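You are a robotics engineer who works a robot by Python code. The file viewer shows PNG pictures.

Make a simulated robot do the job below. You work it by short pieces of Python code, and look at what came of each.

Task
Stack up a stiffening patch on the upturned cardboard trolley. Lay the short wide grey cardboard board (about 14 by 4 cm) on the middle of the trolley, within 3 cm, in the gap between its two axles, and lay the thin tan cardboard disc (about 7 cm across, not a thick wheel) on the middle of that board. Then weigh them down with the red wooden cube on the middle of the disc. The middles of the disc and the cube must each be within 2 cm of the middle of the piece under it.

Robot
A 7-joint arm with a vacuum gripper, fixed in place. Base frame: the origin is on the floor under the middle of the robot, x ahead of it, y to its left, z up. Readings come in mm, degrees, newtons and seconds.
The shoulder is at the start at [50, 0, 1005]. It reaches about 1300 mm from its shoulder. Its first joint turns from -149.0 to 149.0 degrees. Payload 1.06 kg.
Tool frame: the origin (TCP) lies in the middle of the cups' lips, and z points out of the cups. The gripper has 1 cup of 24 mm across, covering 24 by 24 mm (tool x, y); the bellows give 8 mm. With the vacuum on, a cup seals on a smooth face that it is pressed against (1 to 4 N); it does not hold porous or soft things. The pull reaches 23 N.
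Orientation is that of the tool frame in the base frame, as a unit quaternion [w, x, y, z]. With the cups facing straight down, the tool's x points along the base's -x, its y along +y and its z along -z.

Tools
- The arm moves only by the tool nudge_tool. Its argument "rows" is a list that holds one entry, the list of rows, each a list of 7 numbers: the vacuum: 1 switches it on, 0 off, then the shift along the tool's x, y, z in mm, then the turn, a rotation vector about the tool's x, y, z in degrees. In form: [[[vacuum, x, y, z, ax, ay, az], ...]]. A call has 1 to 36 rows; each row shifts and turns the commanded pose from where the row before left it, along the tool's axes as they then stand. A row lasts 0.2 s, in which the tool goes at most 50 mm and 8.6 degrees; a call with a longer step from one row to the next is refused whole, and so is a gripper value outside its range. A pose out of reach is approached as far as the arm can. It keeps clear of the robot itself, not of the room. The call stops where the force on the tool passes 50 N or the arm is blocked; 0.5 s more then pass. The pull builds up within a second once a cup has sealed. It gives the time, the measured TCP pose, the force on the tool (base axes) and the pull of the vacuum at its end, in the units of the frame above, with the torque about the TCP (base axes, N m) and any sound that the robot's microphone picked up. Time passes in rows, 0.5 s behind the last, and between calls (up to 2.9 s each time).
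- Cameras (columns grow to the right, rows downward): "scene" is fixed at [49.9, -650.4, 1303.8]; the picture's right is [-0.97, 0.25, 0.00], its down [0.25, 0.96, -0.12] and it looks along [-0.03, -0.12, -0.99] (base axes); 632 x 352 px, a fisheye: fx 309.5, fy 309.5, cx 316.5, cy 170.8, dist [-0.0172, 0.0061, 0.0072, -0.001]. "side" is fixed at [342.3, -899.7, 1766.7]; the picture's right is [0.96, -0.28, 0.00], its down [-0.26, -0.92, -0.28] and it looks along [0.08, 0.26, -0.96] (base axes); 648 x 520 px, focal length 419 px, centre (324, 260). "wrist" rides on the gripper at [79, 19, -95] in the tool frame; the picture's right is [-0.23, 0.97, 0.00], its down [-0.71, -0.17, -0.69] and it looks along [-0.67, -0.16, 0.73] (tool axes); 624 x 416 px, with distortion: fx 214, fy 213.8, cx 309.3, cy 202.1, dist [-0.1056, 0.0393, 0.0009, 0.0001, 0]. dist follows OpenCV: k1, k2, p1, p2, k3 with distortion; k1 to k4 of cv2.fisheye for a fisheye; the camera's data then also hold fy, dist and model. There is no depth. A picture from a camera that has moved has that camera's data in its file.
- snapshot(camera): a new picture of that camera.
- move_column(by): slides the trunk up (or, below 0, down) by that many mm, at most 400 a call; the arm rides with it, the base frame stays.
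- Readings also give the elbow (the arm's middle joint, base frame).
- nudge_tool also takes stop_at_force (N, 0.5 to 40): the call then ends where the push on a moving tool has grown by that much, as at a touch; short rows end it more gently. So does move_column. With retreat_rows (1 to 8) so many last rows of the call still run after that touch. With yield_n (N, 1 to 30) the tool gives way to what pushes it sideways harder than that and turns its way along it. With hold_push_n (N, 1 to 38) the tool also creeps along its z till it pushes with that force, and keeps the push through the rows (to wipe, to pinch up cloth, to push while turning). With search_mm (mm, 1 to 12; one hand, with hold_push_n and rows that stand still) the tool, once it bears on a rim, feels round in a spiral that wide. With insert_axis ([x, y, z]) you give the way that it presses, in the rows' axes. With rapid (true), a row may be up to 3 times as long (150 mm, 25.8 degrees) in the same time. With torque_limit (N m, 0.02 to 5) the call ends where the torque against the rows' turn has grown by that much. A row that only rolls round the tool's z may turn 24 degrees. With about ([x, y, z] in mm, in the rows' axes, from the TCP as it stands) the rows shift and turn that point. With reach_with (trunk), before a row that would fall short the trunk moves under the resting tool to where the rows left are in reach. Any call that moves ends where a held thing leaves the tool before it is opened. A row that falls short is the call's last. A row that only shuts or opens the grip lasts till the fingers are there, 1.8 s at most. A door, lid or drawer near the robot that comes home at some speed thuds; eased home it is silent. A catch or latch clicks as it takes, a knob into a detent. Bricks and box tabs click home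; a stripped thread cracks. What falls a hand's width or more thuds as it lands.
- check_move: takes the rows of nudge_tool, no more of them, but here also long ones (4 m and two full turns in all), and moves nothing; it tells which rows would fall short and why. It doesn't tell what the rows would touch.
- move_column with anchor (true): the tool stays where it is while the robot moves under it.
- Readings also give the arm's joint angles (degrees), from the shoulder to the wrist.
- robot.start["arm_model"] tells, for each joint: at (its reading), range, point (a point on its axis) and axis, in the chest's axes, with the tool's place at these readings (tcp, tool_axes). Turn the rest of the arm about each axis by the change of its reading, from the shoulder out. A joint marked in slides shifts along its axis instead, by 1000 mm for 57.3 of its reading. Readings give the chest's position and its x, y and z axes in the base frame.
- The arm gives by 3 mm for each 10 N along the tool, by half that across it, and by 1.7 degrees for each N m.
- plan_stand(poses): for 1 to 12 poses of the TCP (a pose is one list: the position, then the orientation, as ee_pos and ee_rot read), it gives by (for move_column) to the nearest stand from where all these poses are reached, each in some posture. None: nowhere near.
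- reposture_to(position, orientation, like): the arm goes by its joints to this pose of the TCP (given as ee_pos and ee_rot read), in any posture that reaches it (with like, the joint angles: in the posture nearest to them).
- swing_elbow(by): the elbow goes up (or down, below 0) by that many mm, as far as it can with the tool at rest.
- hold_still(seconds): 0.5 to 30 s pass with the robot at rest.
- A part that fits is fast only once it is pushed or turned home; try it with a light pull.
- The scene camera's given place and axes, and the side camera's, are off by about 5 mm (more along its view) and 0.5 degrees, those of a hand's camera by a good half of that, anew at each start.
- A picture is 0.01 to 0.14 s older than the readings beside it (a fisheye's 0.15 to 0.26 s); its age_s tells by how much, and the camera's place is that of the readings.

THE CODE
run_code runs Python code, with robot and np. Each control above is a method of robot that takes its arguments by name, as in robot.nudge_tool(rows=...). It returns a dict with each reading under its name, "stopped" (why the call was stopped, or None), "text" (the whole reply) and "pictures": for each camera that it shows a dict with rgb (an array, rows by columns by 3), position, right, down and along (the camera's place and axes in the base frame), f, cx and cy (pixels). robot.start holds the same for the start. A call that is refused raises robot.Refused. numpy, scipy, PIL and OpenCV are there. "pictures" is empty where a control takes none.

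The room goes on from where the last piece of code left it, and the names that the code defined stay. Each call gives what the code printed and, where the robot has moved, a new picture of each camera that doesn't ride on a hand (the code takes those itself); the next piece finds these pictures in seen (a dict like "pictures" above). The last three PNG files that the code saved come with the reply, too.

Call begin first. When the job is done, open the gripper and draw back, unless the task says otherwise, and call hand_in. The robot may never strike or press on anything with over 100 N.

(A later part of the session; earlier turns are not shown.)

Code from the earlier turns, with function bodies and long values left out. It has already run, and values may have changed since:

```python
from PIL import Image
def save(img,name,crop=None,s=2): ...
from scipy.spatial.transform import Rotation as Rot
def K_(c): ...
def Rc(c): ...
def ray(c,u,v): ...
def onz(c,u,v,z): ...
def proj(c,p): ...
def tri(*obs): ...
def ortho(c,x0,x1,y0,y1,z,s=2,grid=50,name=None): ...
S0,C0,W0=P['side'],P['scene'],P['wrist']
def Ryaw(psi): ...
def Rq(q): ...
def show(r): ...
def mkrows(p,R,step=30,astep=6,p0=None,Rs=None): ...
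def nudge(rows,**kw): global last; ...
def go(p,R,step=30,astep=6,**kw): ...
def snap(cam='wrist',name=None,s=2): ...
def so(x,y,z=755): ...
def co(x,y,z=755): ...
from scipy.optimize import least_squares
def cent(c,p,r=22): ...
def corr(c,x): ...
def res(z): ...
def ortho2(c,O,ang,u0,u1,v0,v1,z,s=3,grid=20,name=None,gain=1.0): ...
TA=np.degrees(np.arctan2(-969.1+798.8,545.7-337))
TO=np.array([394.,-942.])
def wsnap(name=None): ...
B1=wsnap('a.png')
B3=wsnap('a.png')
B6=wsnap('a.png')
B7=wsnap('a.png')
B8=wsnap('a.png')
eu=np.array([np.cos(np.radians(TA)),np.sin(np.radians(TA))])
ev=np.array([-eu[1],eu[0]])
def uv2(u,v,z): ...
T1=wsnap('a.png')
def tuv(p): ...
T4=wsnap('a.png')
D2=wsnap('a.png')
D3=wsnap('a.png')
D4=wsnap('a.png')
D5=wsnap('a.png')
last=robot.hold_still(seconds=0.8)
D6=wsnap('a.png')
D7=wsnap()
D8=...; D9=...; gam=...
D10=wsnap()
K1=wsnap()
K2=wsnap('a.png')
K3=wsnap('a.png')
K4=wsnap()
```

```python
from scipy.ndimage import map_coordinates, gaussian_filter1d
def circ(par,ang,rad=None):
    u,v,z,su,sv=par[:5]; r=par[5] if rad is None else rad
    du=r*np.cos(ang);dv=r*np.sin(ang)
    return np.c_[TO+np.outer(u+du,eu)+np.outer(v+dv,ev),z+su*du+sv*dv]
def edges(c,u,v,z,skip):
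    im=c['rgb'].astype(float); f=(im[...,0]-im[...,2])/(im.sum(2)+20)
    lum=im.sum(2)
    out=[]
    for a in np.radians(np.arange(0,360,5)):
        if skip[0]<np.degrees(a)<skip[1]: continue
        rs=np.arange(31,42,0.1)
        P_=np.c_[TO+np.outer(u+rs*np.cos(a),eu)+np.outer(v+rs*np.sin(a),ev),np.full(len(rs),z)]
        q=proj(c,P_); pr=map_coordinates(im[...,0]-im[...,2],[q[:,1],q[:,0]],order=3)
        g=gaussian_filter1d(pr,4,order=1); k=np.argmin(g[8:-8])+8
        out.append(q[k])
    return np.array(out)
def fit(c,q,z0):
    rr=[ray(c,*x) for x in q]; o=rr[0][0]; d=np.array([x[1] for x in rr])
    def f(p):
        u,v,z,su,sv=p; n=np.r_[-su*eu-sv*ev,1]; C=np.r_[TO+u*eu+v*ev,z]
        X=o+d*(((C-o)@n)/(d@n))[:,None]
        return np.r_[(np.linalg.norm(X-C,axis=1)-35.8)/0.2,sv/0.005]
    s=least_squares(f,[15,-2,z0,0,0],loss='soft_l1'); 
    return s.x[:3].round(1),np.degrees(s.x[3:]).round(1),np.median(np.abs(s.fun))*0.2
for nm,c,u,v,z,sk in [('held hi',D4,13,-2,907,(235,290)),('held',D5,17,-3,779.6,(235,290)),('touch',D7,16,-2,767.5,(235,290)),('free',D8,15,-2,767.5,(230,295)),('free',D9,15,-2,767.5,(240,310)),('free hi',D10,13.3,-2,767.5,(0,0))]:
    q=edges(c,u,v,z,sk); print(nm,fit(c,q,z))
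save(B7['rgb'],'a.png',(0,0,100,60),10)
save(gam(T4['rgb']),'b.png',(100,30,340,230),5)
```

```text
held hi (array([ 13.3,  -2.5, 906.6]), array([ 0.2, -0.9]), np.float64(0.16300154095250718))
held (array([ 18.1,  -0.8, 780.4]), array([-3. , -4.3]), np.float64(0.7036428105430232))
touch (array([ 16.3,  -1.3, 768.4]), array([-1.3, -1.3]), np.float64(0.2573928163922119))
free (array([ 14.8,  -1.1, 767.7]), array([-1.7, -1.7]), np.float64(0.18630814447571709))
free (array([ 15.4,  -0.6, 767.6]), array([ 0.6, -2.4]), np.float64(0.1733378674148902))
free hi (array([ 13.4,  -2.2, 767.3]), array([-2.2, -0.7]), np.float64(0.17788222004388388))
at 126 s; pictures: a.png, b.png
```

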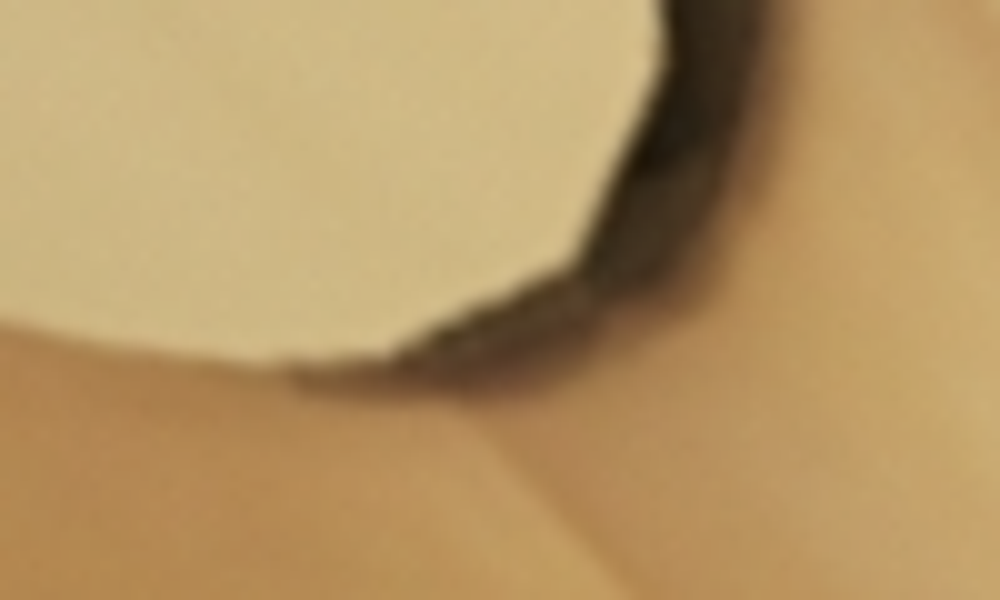

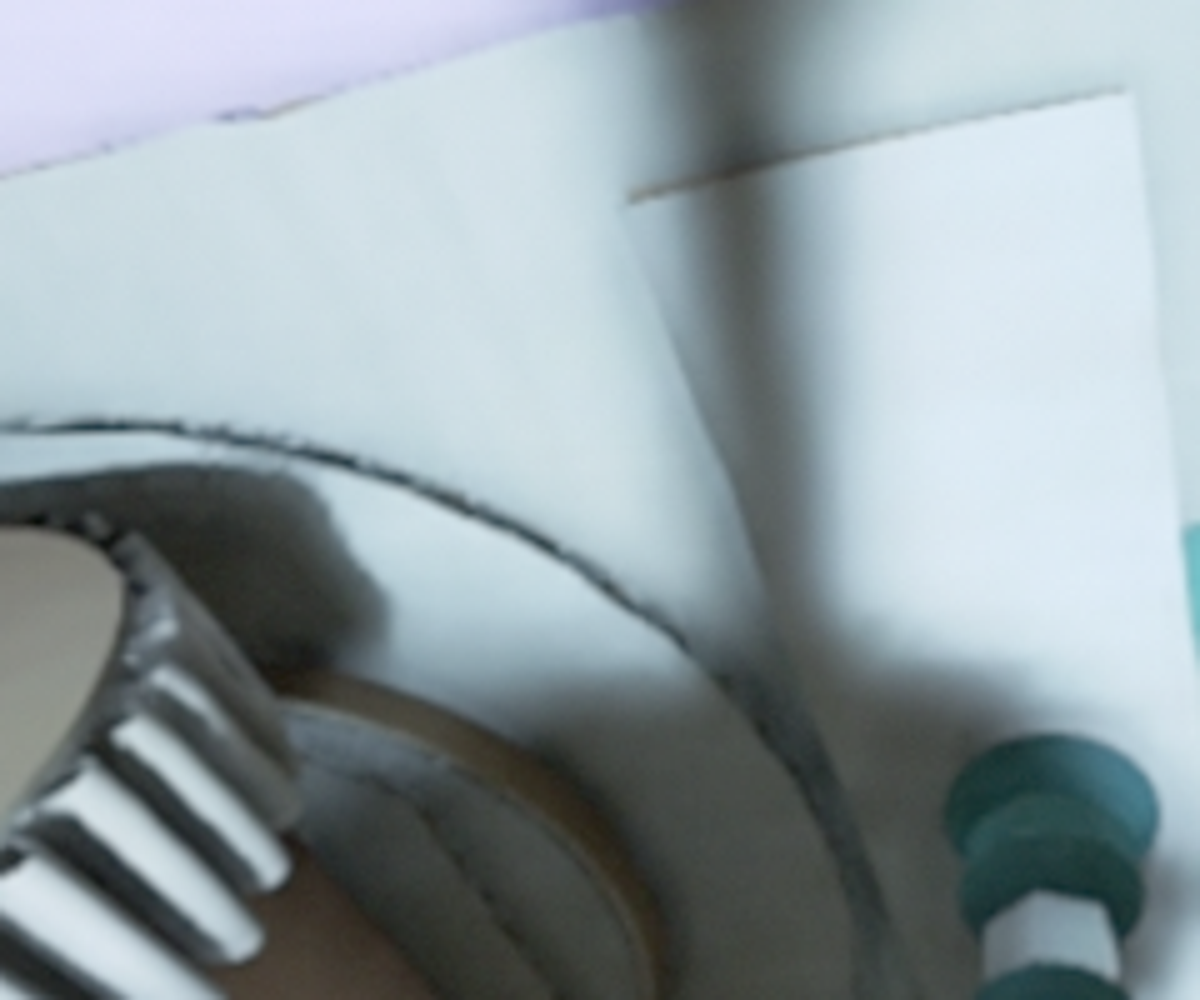

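```python
go([527,-617,930],-125.3,step=20)
go(uv2(15.3,-1,930),-125.3,step=22)
K6=wsnap()
go(uv2(15.3,-1,865),-125.3,step=12)
nudge([[1,0,0,0,0,0,0]]*2)
K7=wsnap('a.png'); print(tuv(last['ee_pos']))
Image.fromarray(np.hstack([ortho2(t,TO,TA,-60,90,-90,90,767,s=4,grid=10) for t in (K6,K7)])).save('b.png')
```

```text
t 127.5 pos [528.7, -617.8, 930.2] rot [-0.001, 0.888, 0.46, -0.001] F [0.7, 0.9, -0.4] T [-0.01, -0.01, 0.04] pull 23.1 J [52.2, 98.5, 8.9, 8.9, -0.1, -98.6, 73.0] stopped None
t 131.4 pos [404.8, -953.7, 929.4] rot [-0.001, 0.888, 0.46, -0.001] F [0.0, 0.7, -0.6] T [-0.02, 0.0, 0.0] pull 22.8 J [69.6, 96.6, 15.6, 15.5, -0.1, -96.6, 55.6] stopped None
t 133.1 pos [404.6, -951.3, 865.6] rot [0.003, 0.888, 0.46, 0.002] F [0.2, 0.2, -0.4] T [-0.02, 0.01, 0.0] pull 23.0 J [69.6, 93.0, 15.4, 15.3, 0.3, -92.8, 55.6] stopped None
t 133.6 pos [404.6, -951.3, 865.3] rot [0.003, 0.888, 0.46, 0.002] F [-0.7, 0.8, -0.2] T [0.0, 0.02, -0.01] pull 22.6 J [69.6, 93.0, 15.4, 15.3, 0.3, -92.8, 55.6] stopped None
[14.1 -0.5]
at 134 s; pictures: scene, side, a.png, b.png
```

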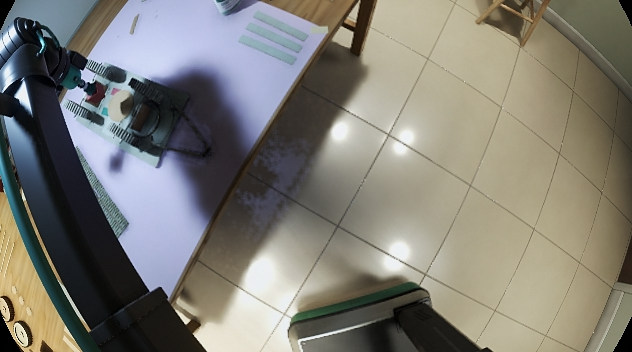

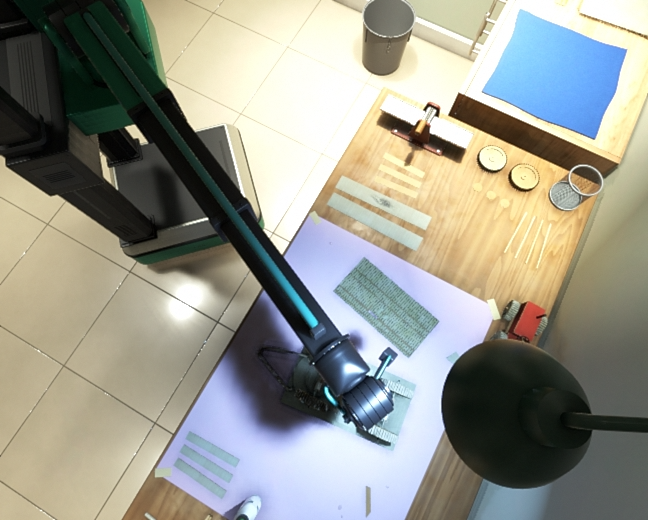

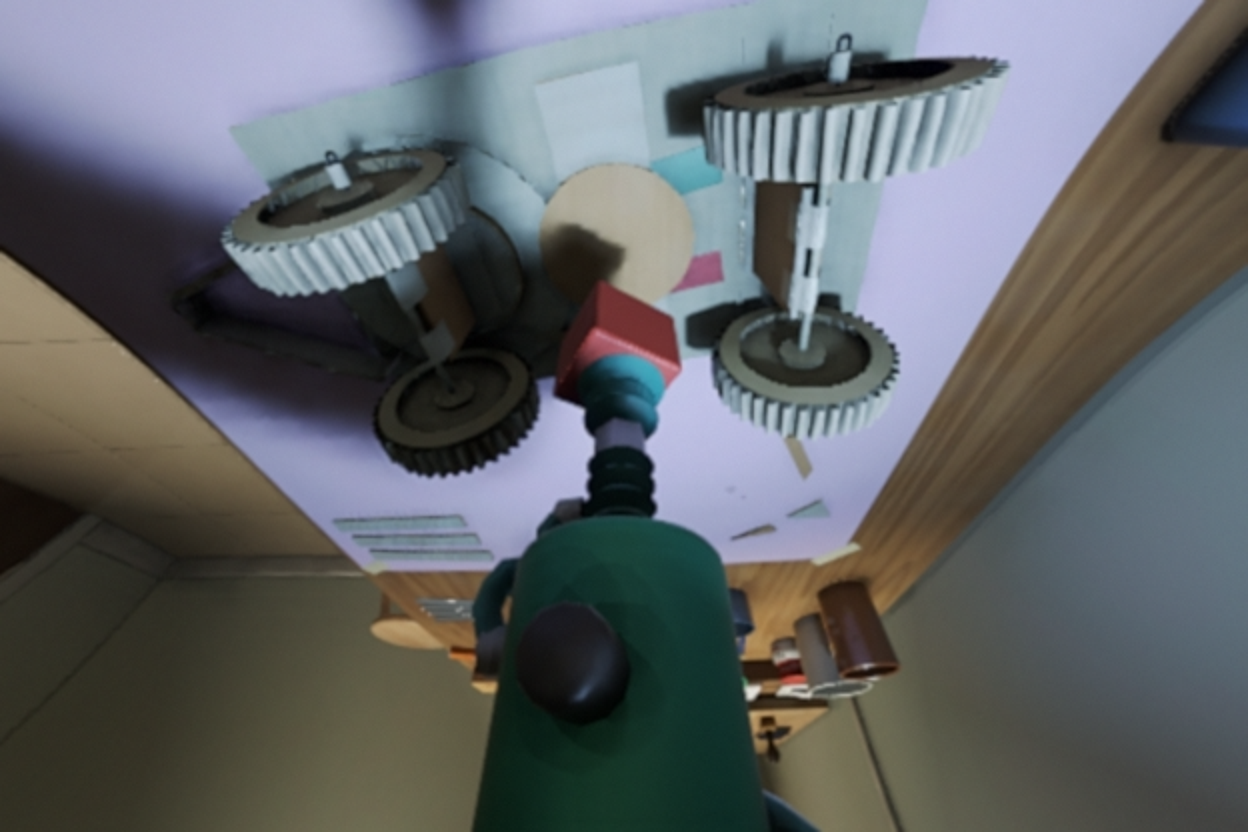

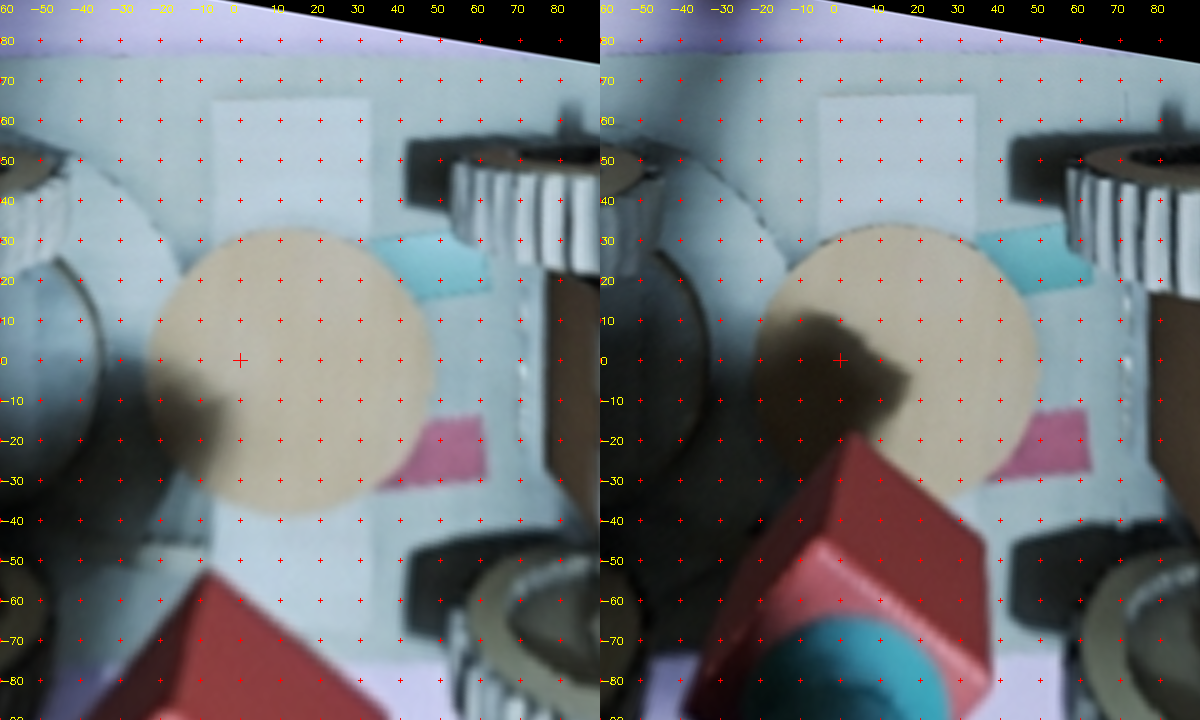

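```python
r=go(uv2(15,-1,803),-125.3,step=5,stop_at_force=3)
if not r['stopped']:
    go(uv2(15,-1,785),-125.3,step=1.0,stop_at_force=2.5)
last=robot.hold_still(seconds=0.8); show(last)
K8=wsnap('a.png'); print(tuv(last['ee_pos']))
Image.fromarray(np.hstack([ortho2(K8,TO,TA,-60,90,-90,90,z,s=4,grid=10) for z in (767.5,794.5)])).save('b.png')
```

```text
t 136.7 pos [405.0, -952.0, 804.2] rot [0.0, 0.888, 0.46, -0.001] F [-0.1, 0.4, -0.3] T [-0.01, 0.0, 0.0] pull 23.2 J [69.5, 89.5, 15.4, 15.3, -0.1, -89.5, 55.7] stopped None
t 140.0 pos [406.1, -952.8, 792.1] rot [0.0, 0.888, 0.46, -0.001] F [0.7, 0.2, -0.3] T [-0.01, -0.01, -0.01] pull 22.7 J [69.5, 88.9, 15.4, 15.3, -0.1, -88.9, 55.7] stopped stopped in row 14: the force on the tool changed by as much as was asked; the commanded pose now lies on the row's line, as far along as the tool got
t 140.8 pos [406.1, -952.9, 792.1] rot [0.0, 0.888, 0.46, -0.001] F [0.0, 0.5, -1.0] T [-0.01, -0.01, -0.01] pull 22.9 J [69.5, 88.9, 15.4, 15.3, -0.1, -88.9, 55.7] stopped None
[16.3 -0.8]
at 141 s; pictures: scene, side, a.png, b.png
```

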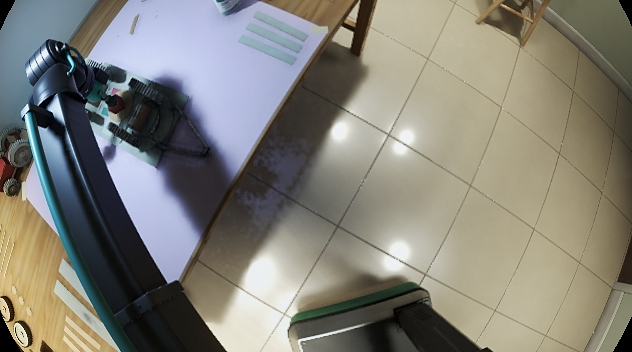

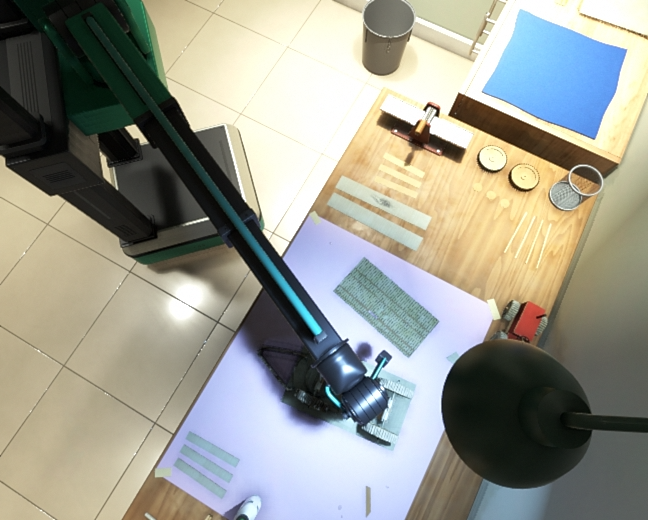

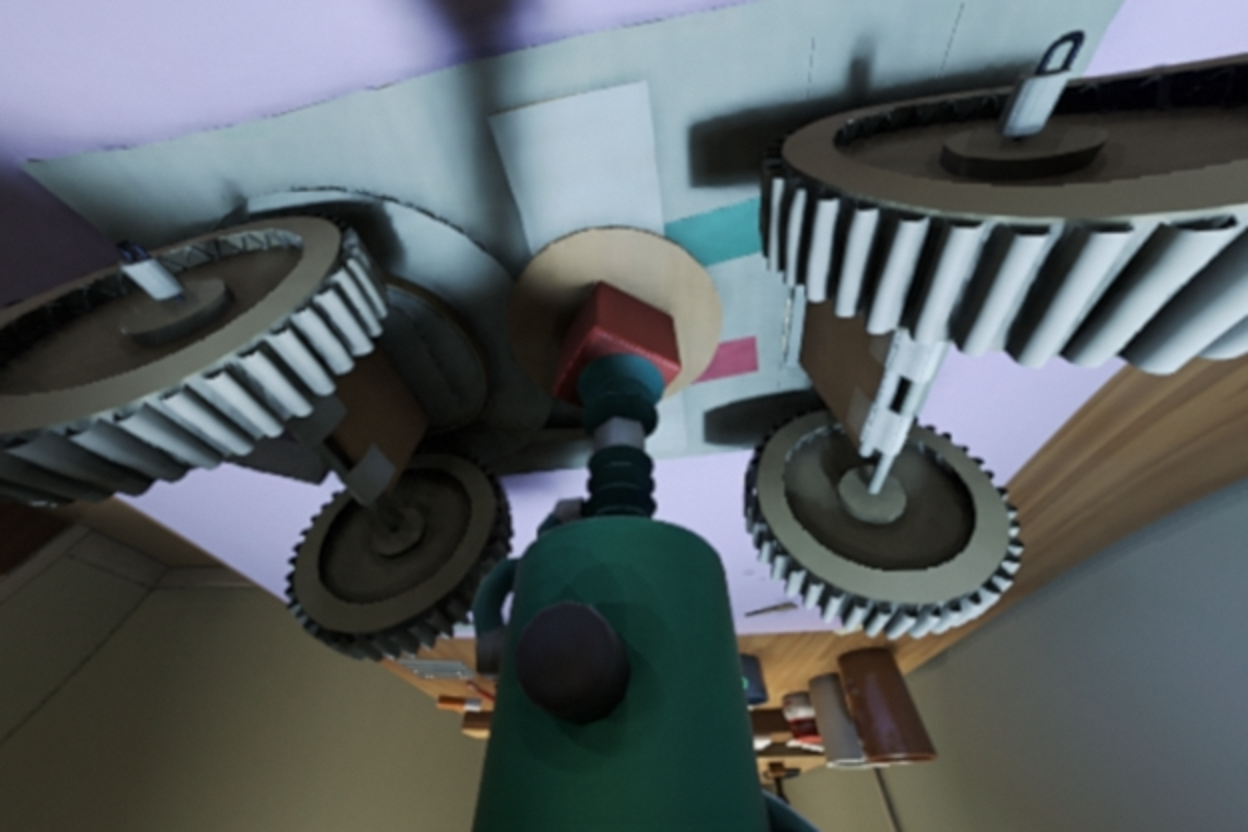

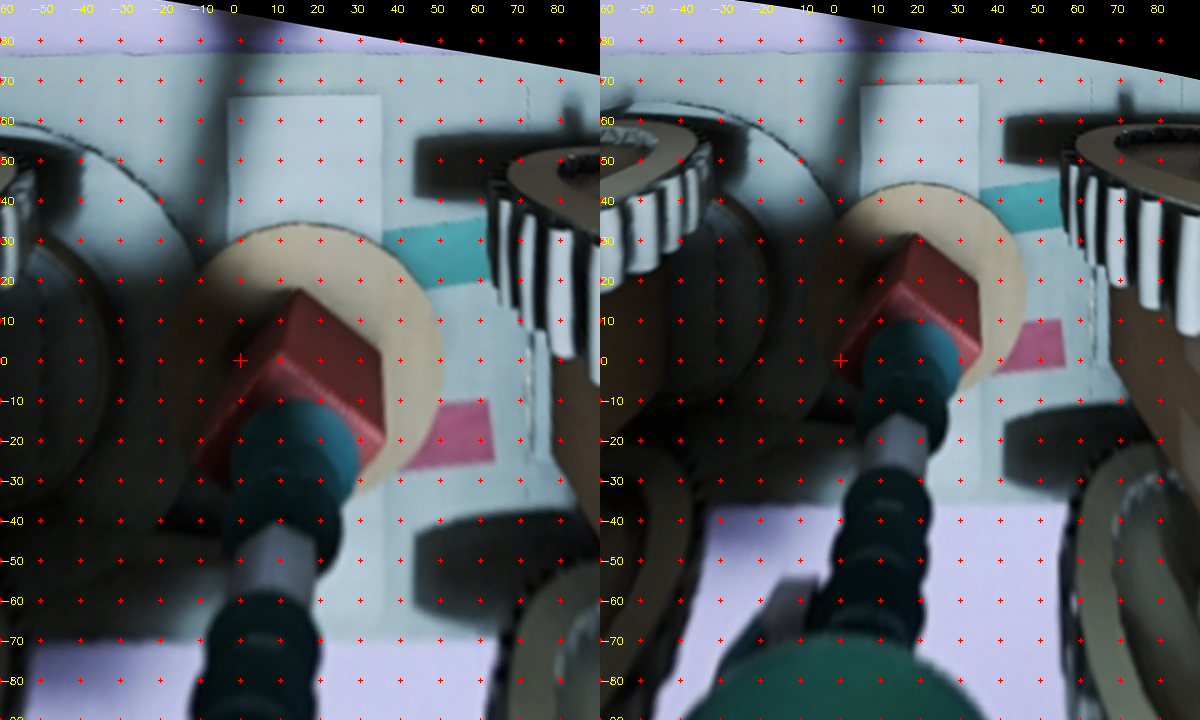

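```python
for i in range(4):
    nudge([[1,0,0,0.6,0,0,0]]+[[1,0,0,0,0,0,0]]*4)
    if last['ft_force'][2]>1.0: break
if last['ft_force'][2]>1.0:
    VAC=0
    nudge([[0,0,0,0,0,0,0]]*7)
    if last['pull']<1:
        nudge([[0,0,0,-2,0,0,0]]*6)
        go(uv2(15.5,-1,905),-125.3,step=14)
F1=wsnap('a.png')
Image.fromarray(np.hstack([ortho2(F1,TO,TA,-60,90,-90,90,z,s=4,grid=10) for z in (767.5,794.5)])).save('b.png')
```

```text
t 141.8 pos [406.1, -952.9, 792.1] rot [0.0, 0.888, 0.46, -0.001] F [0.0, -1.1, 0.0] T [-0.01, 0.01, -0.01] pull 23.1 J [69.5, 88.9, 15.4, 15.3, -0.1, -88.9, 55.7] stopped None
t 142.9 pos [406.2, -952.9, 791.9] rot [0.0, 0.888, 0.46, -0.001] F [0.4, -1.2, 1.5] T [0.03, 0.04, 0.01] pull 22.7 J [69.5, 88.9, 15.4, 15.3, -0.1, -88.9, 55.7] stopped None
t 145.0 pos [406.0, -951.5, 791.0] rot [0.0, 0.888, 0.46, -0.001] F [0.7, 0.7, 2.1] T [-0.01, 0.04, 0.03] pull 0.1 J [69.5, 88.9, 15.4, 15.3, -0.1, -88.9, 55.7] stopped None
t 146.5 pos [405.6, -952.1, 802.2] rot [0.0, 0.888, 0.46, -0.001] F [-0.4, -0.2, -1.0] T [0.01, 0.02, -0.02] pull 0.0 J [69.5, 89.5, 15.4, 15.3, -0.1, -89.5, 55.7] stopped None
t 148.5 pos [405.5, -953.9, 906.0] rot [0.0, 0.888, 0.46, -0.001] F [-0.6, 0.4, 0.9] T [-0.01, 0.01, -0.02] pull 0.1 J [69.5, 95.3, 15.6, 15.5, -0.1, -95.4, 55.7] stopped None
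at 148 s; pictures: scene, side, a.png, b.png
```

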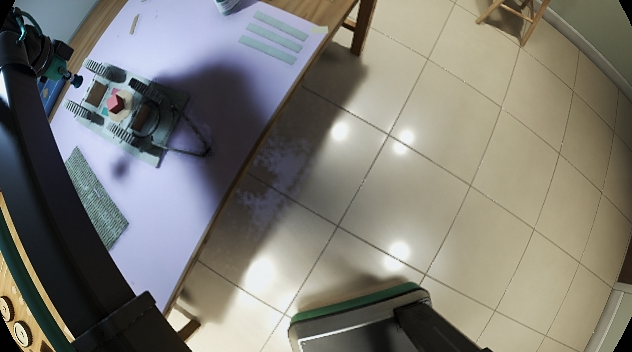

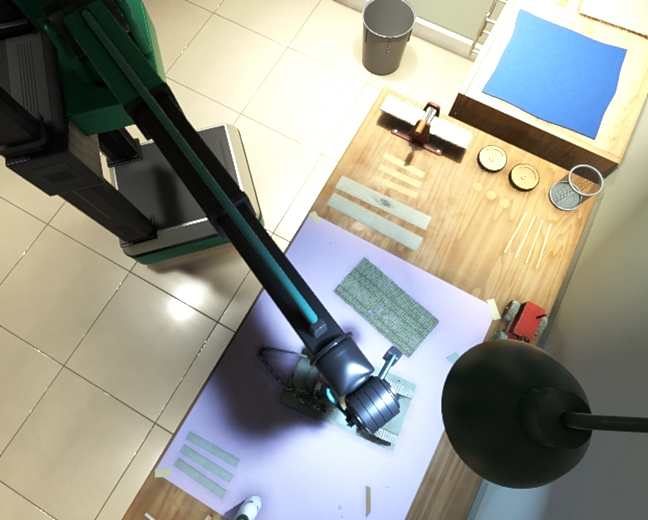

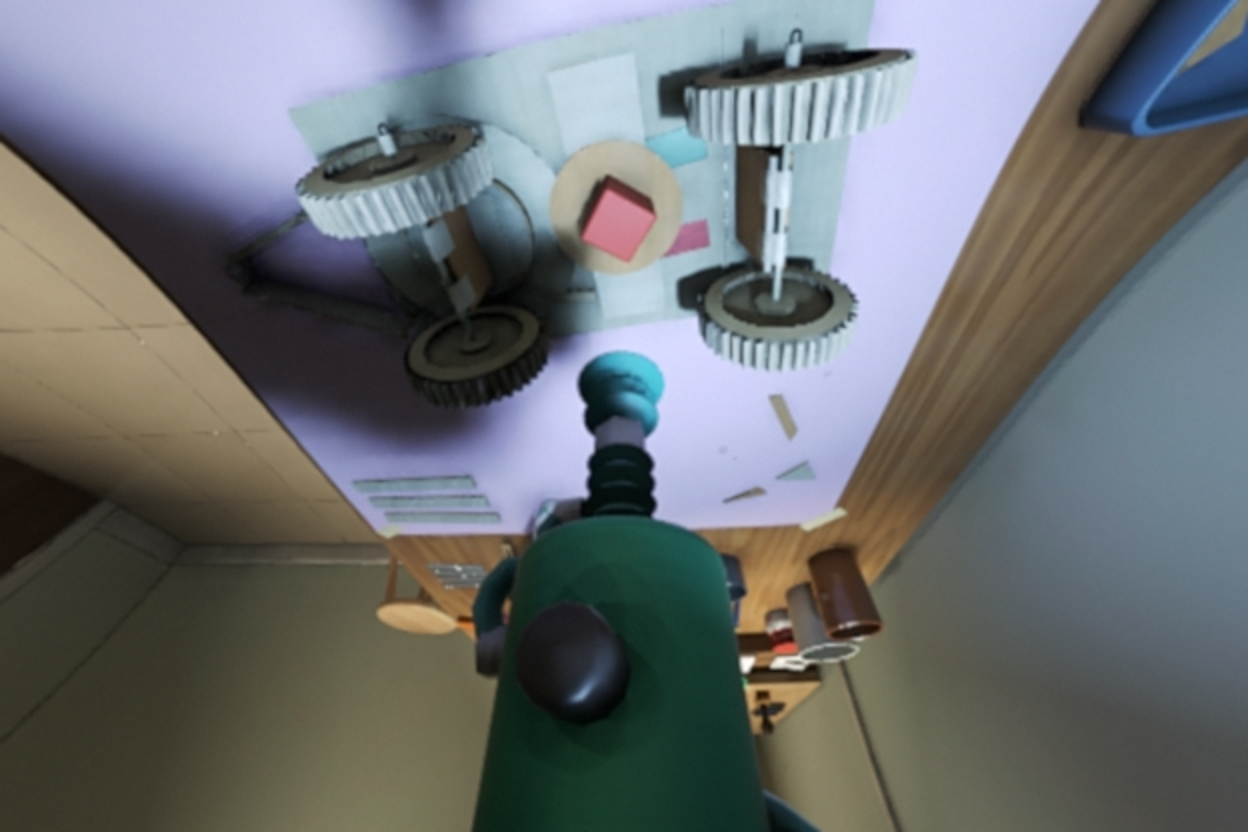

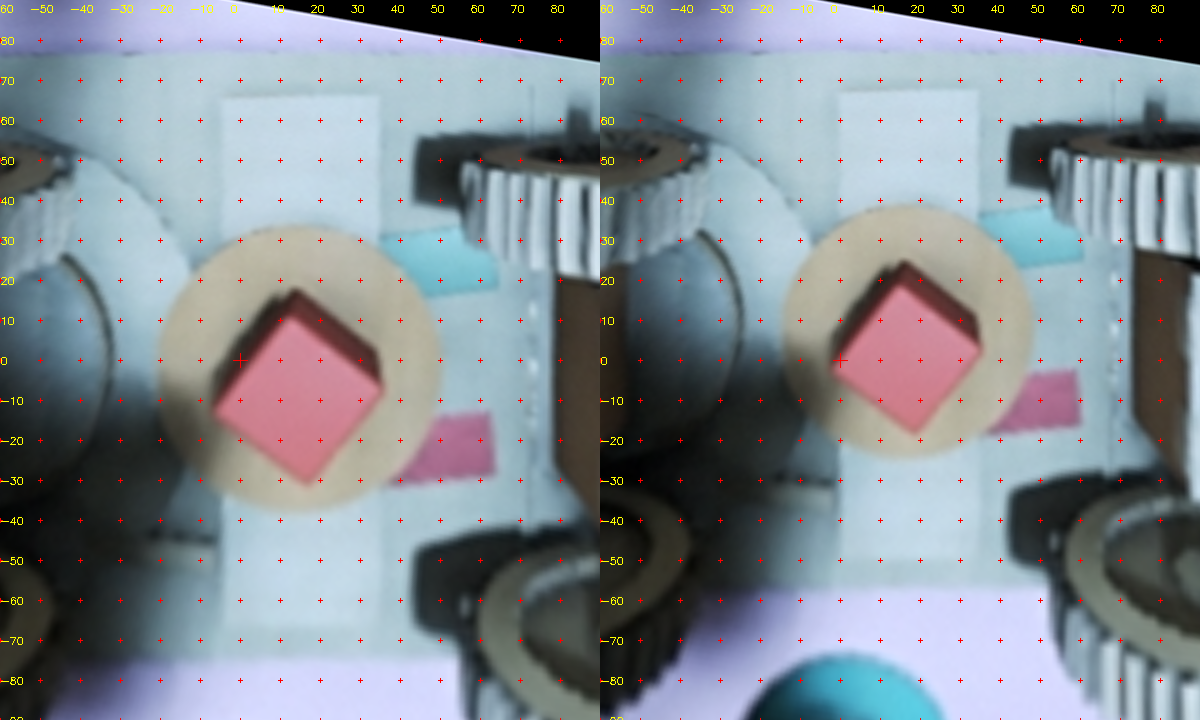

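```python
go([380,-860,960],-125.3)
go([260,-560,990],-110)
last=robot.hold_still(seconds=3); show(last)
s=snap('side')
d=np.abs(s['rgb'].astype(int)-S0['rgb'].astype(int)).sum(2)
Image.fromarray(np.clip(d*2,0,255).astype(np.uint8)).resize((1296,1040)).save('a.png')
Image.fromarray(np.vstack([ortho2(c,TO,TA,-260,160,-100,100,764,s=3) for c in (S0,s)])).save('b.png')
```

```text
t 149.7 pos [379.6, -857.4, 959.7] rot [-0.003, 0.89, 0.456, 0.001] F [0.0, -0.2, 0.2] T [0.0, -0.01, 0.01] pull 0.0 J [69.0, 99.2, 13.0, 12.9, 0.2, -99.4, 56.8] stopped None
t 152.3 pos [258.8, -560.2, 990.2] rot [0.004, 0.819, 0.573, 0.001] F [0.1, -1.6, -0.3] T [0.0, 0.01, 0.02] pull 0.0 J [69.6, 106.6, 4.1, 4.1, 0.3, -106.2, 40.5] stopped None
t 155.3 pos [258.9, -560.5, 990.3] rot [0.003, 0.82, 0.572, 0.0] F [-0.5, 0.7, -0.3] T [-0.01, 0.02, 0.0] pull 0.0 J [69.6, 106.6, 4.2, 4.1, 0.3, -106.2, 40.6] stopped None
at 155 s; pictures: scene, side, a.png, b.png
```

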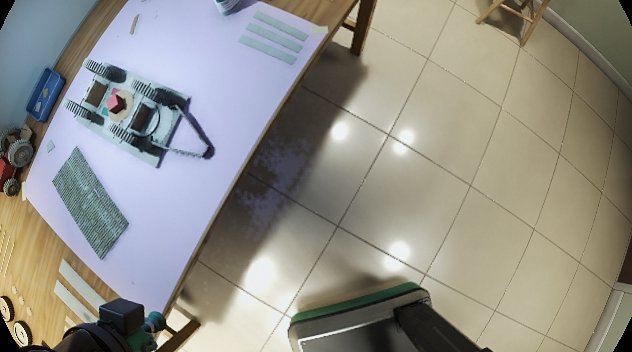

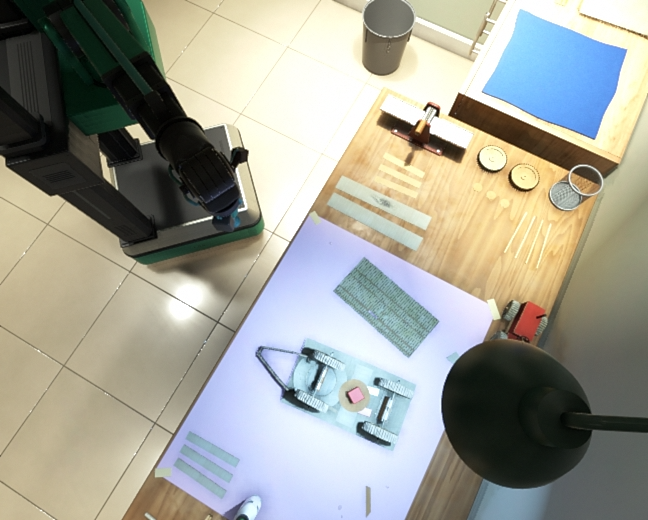

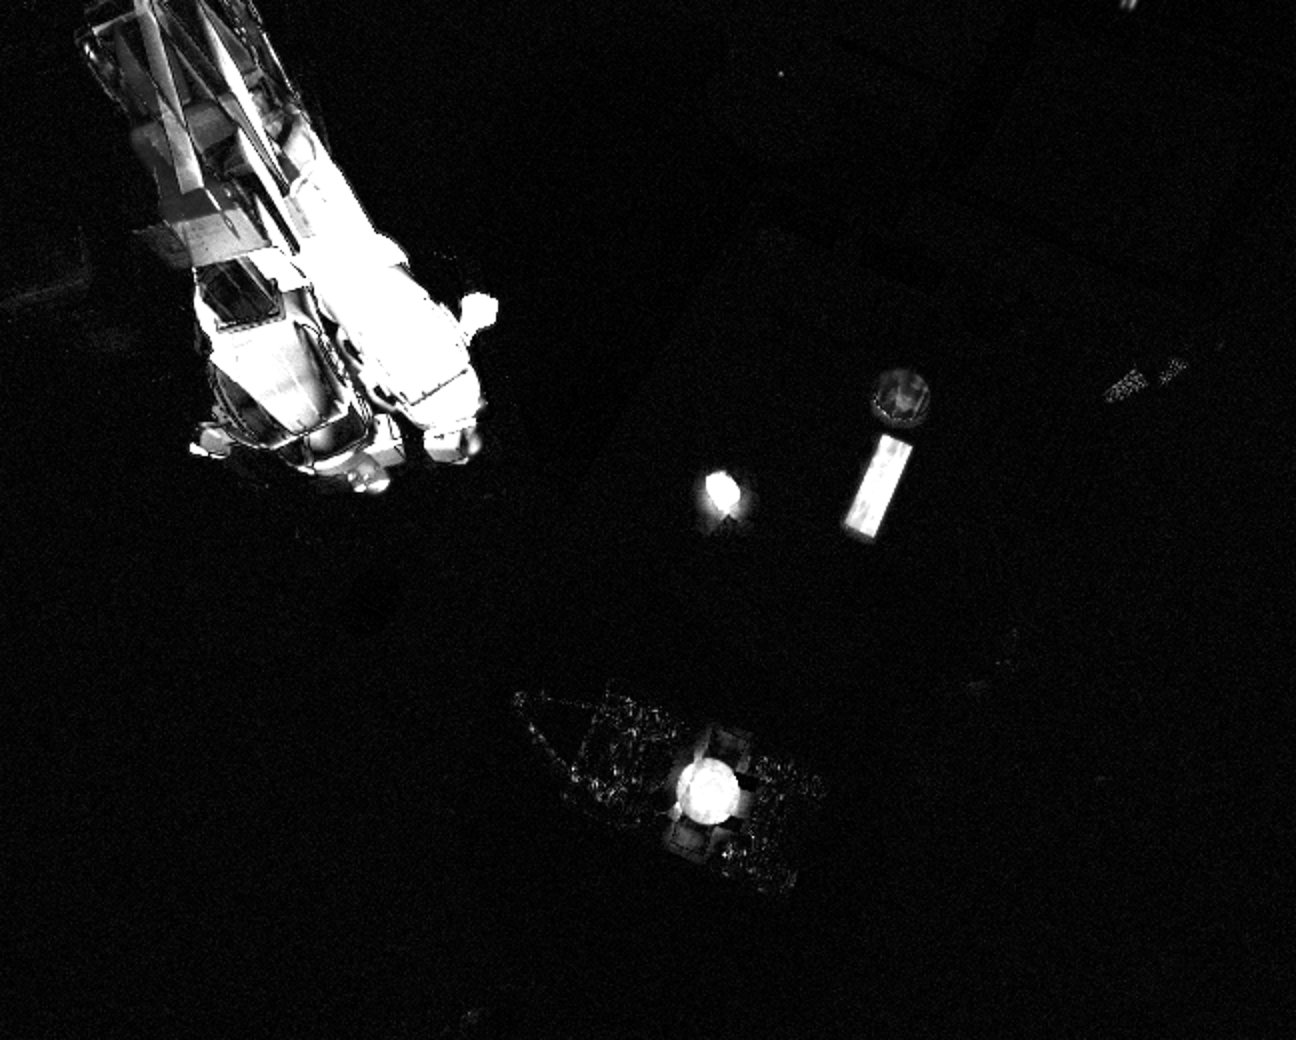

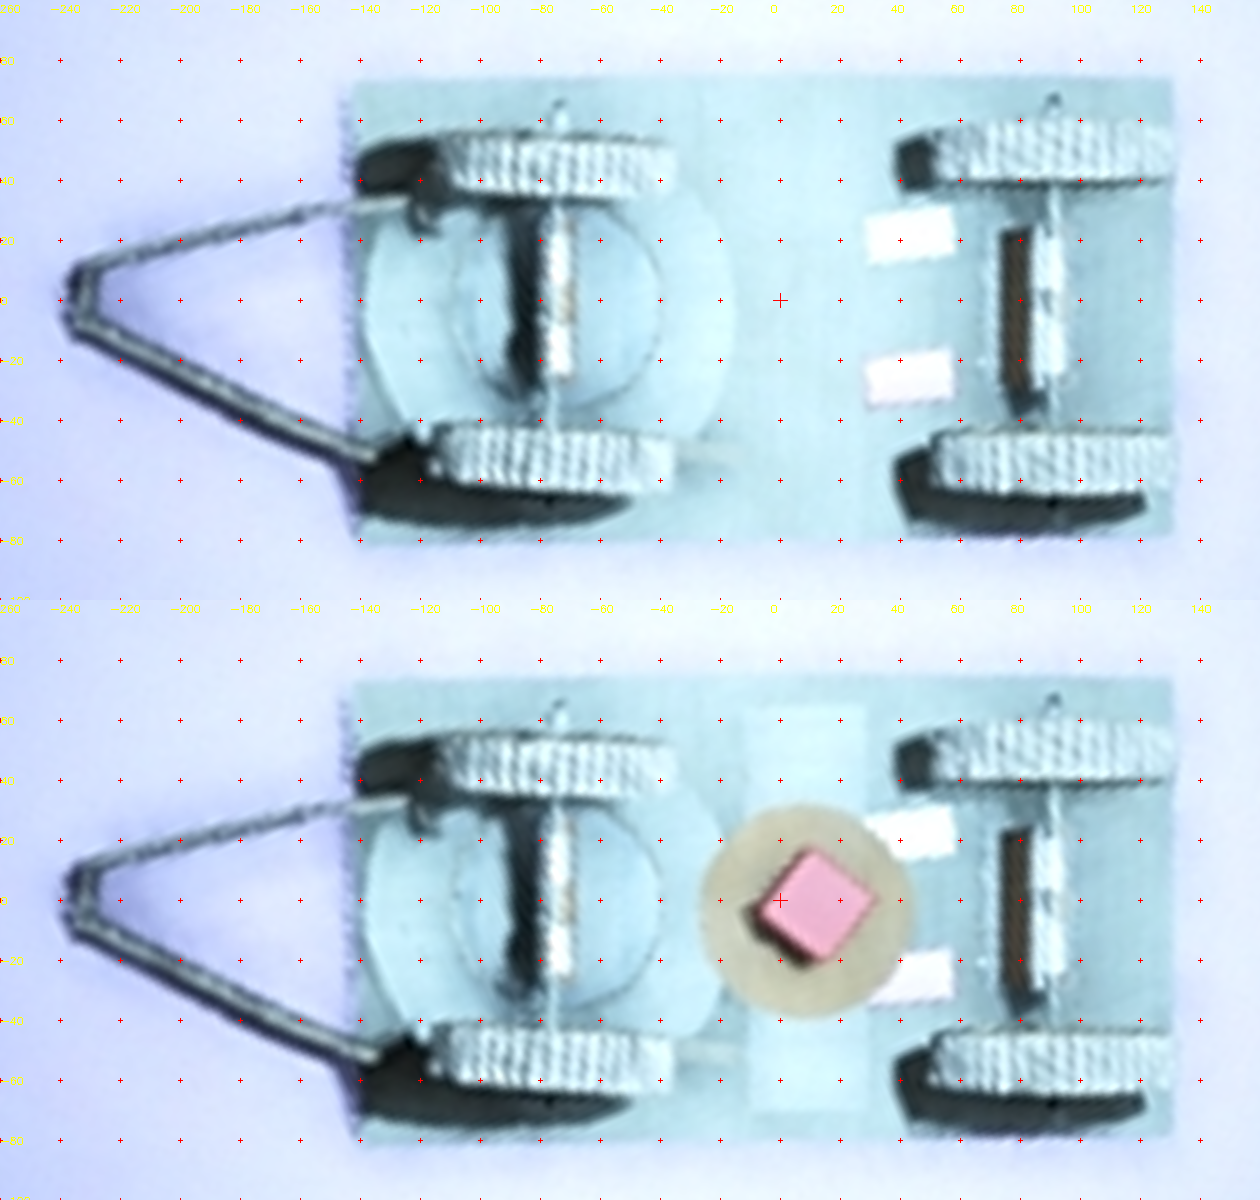

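Request:
hand_in()

```text
Handed in.
```

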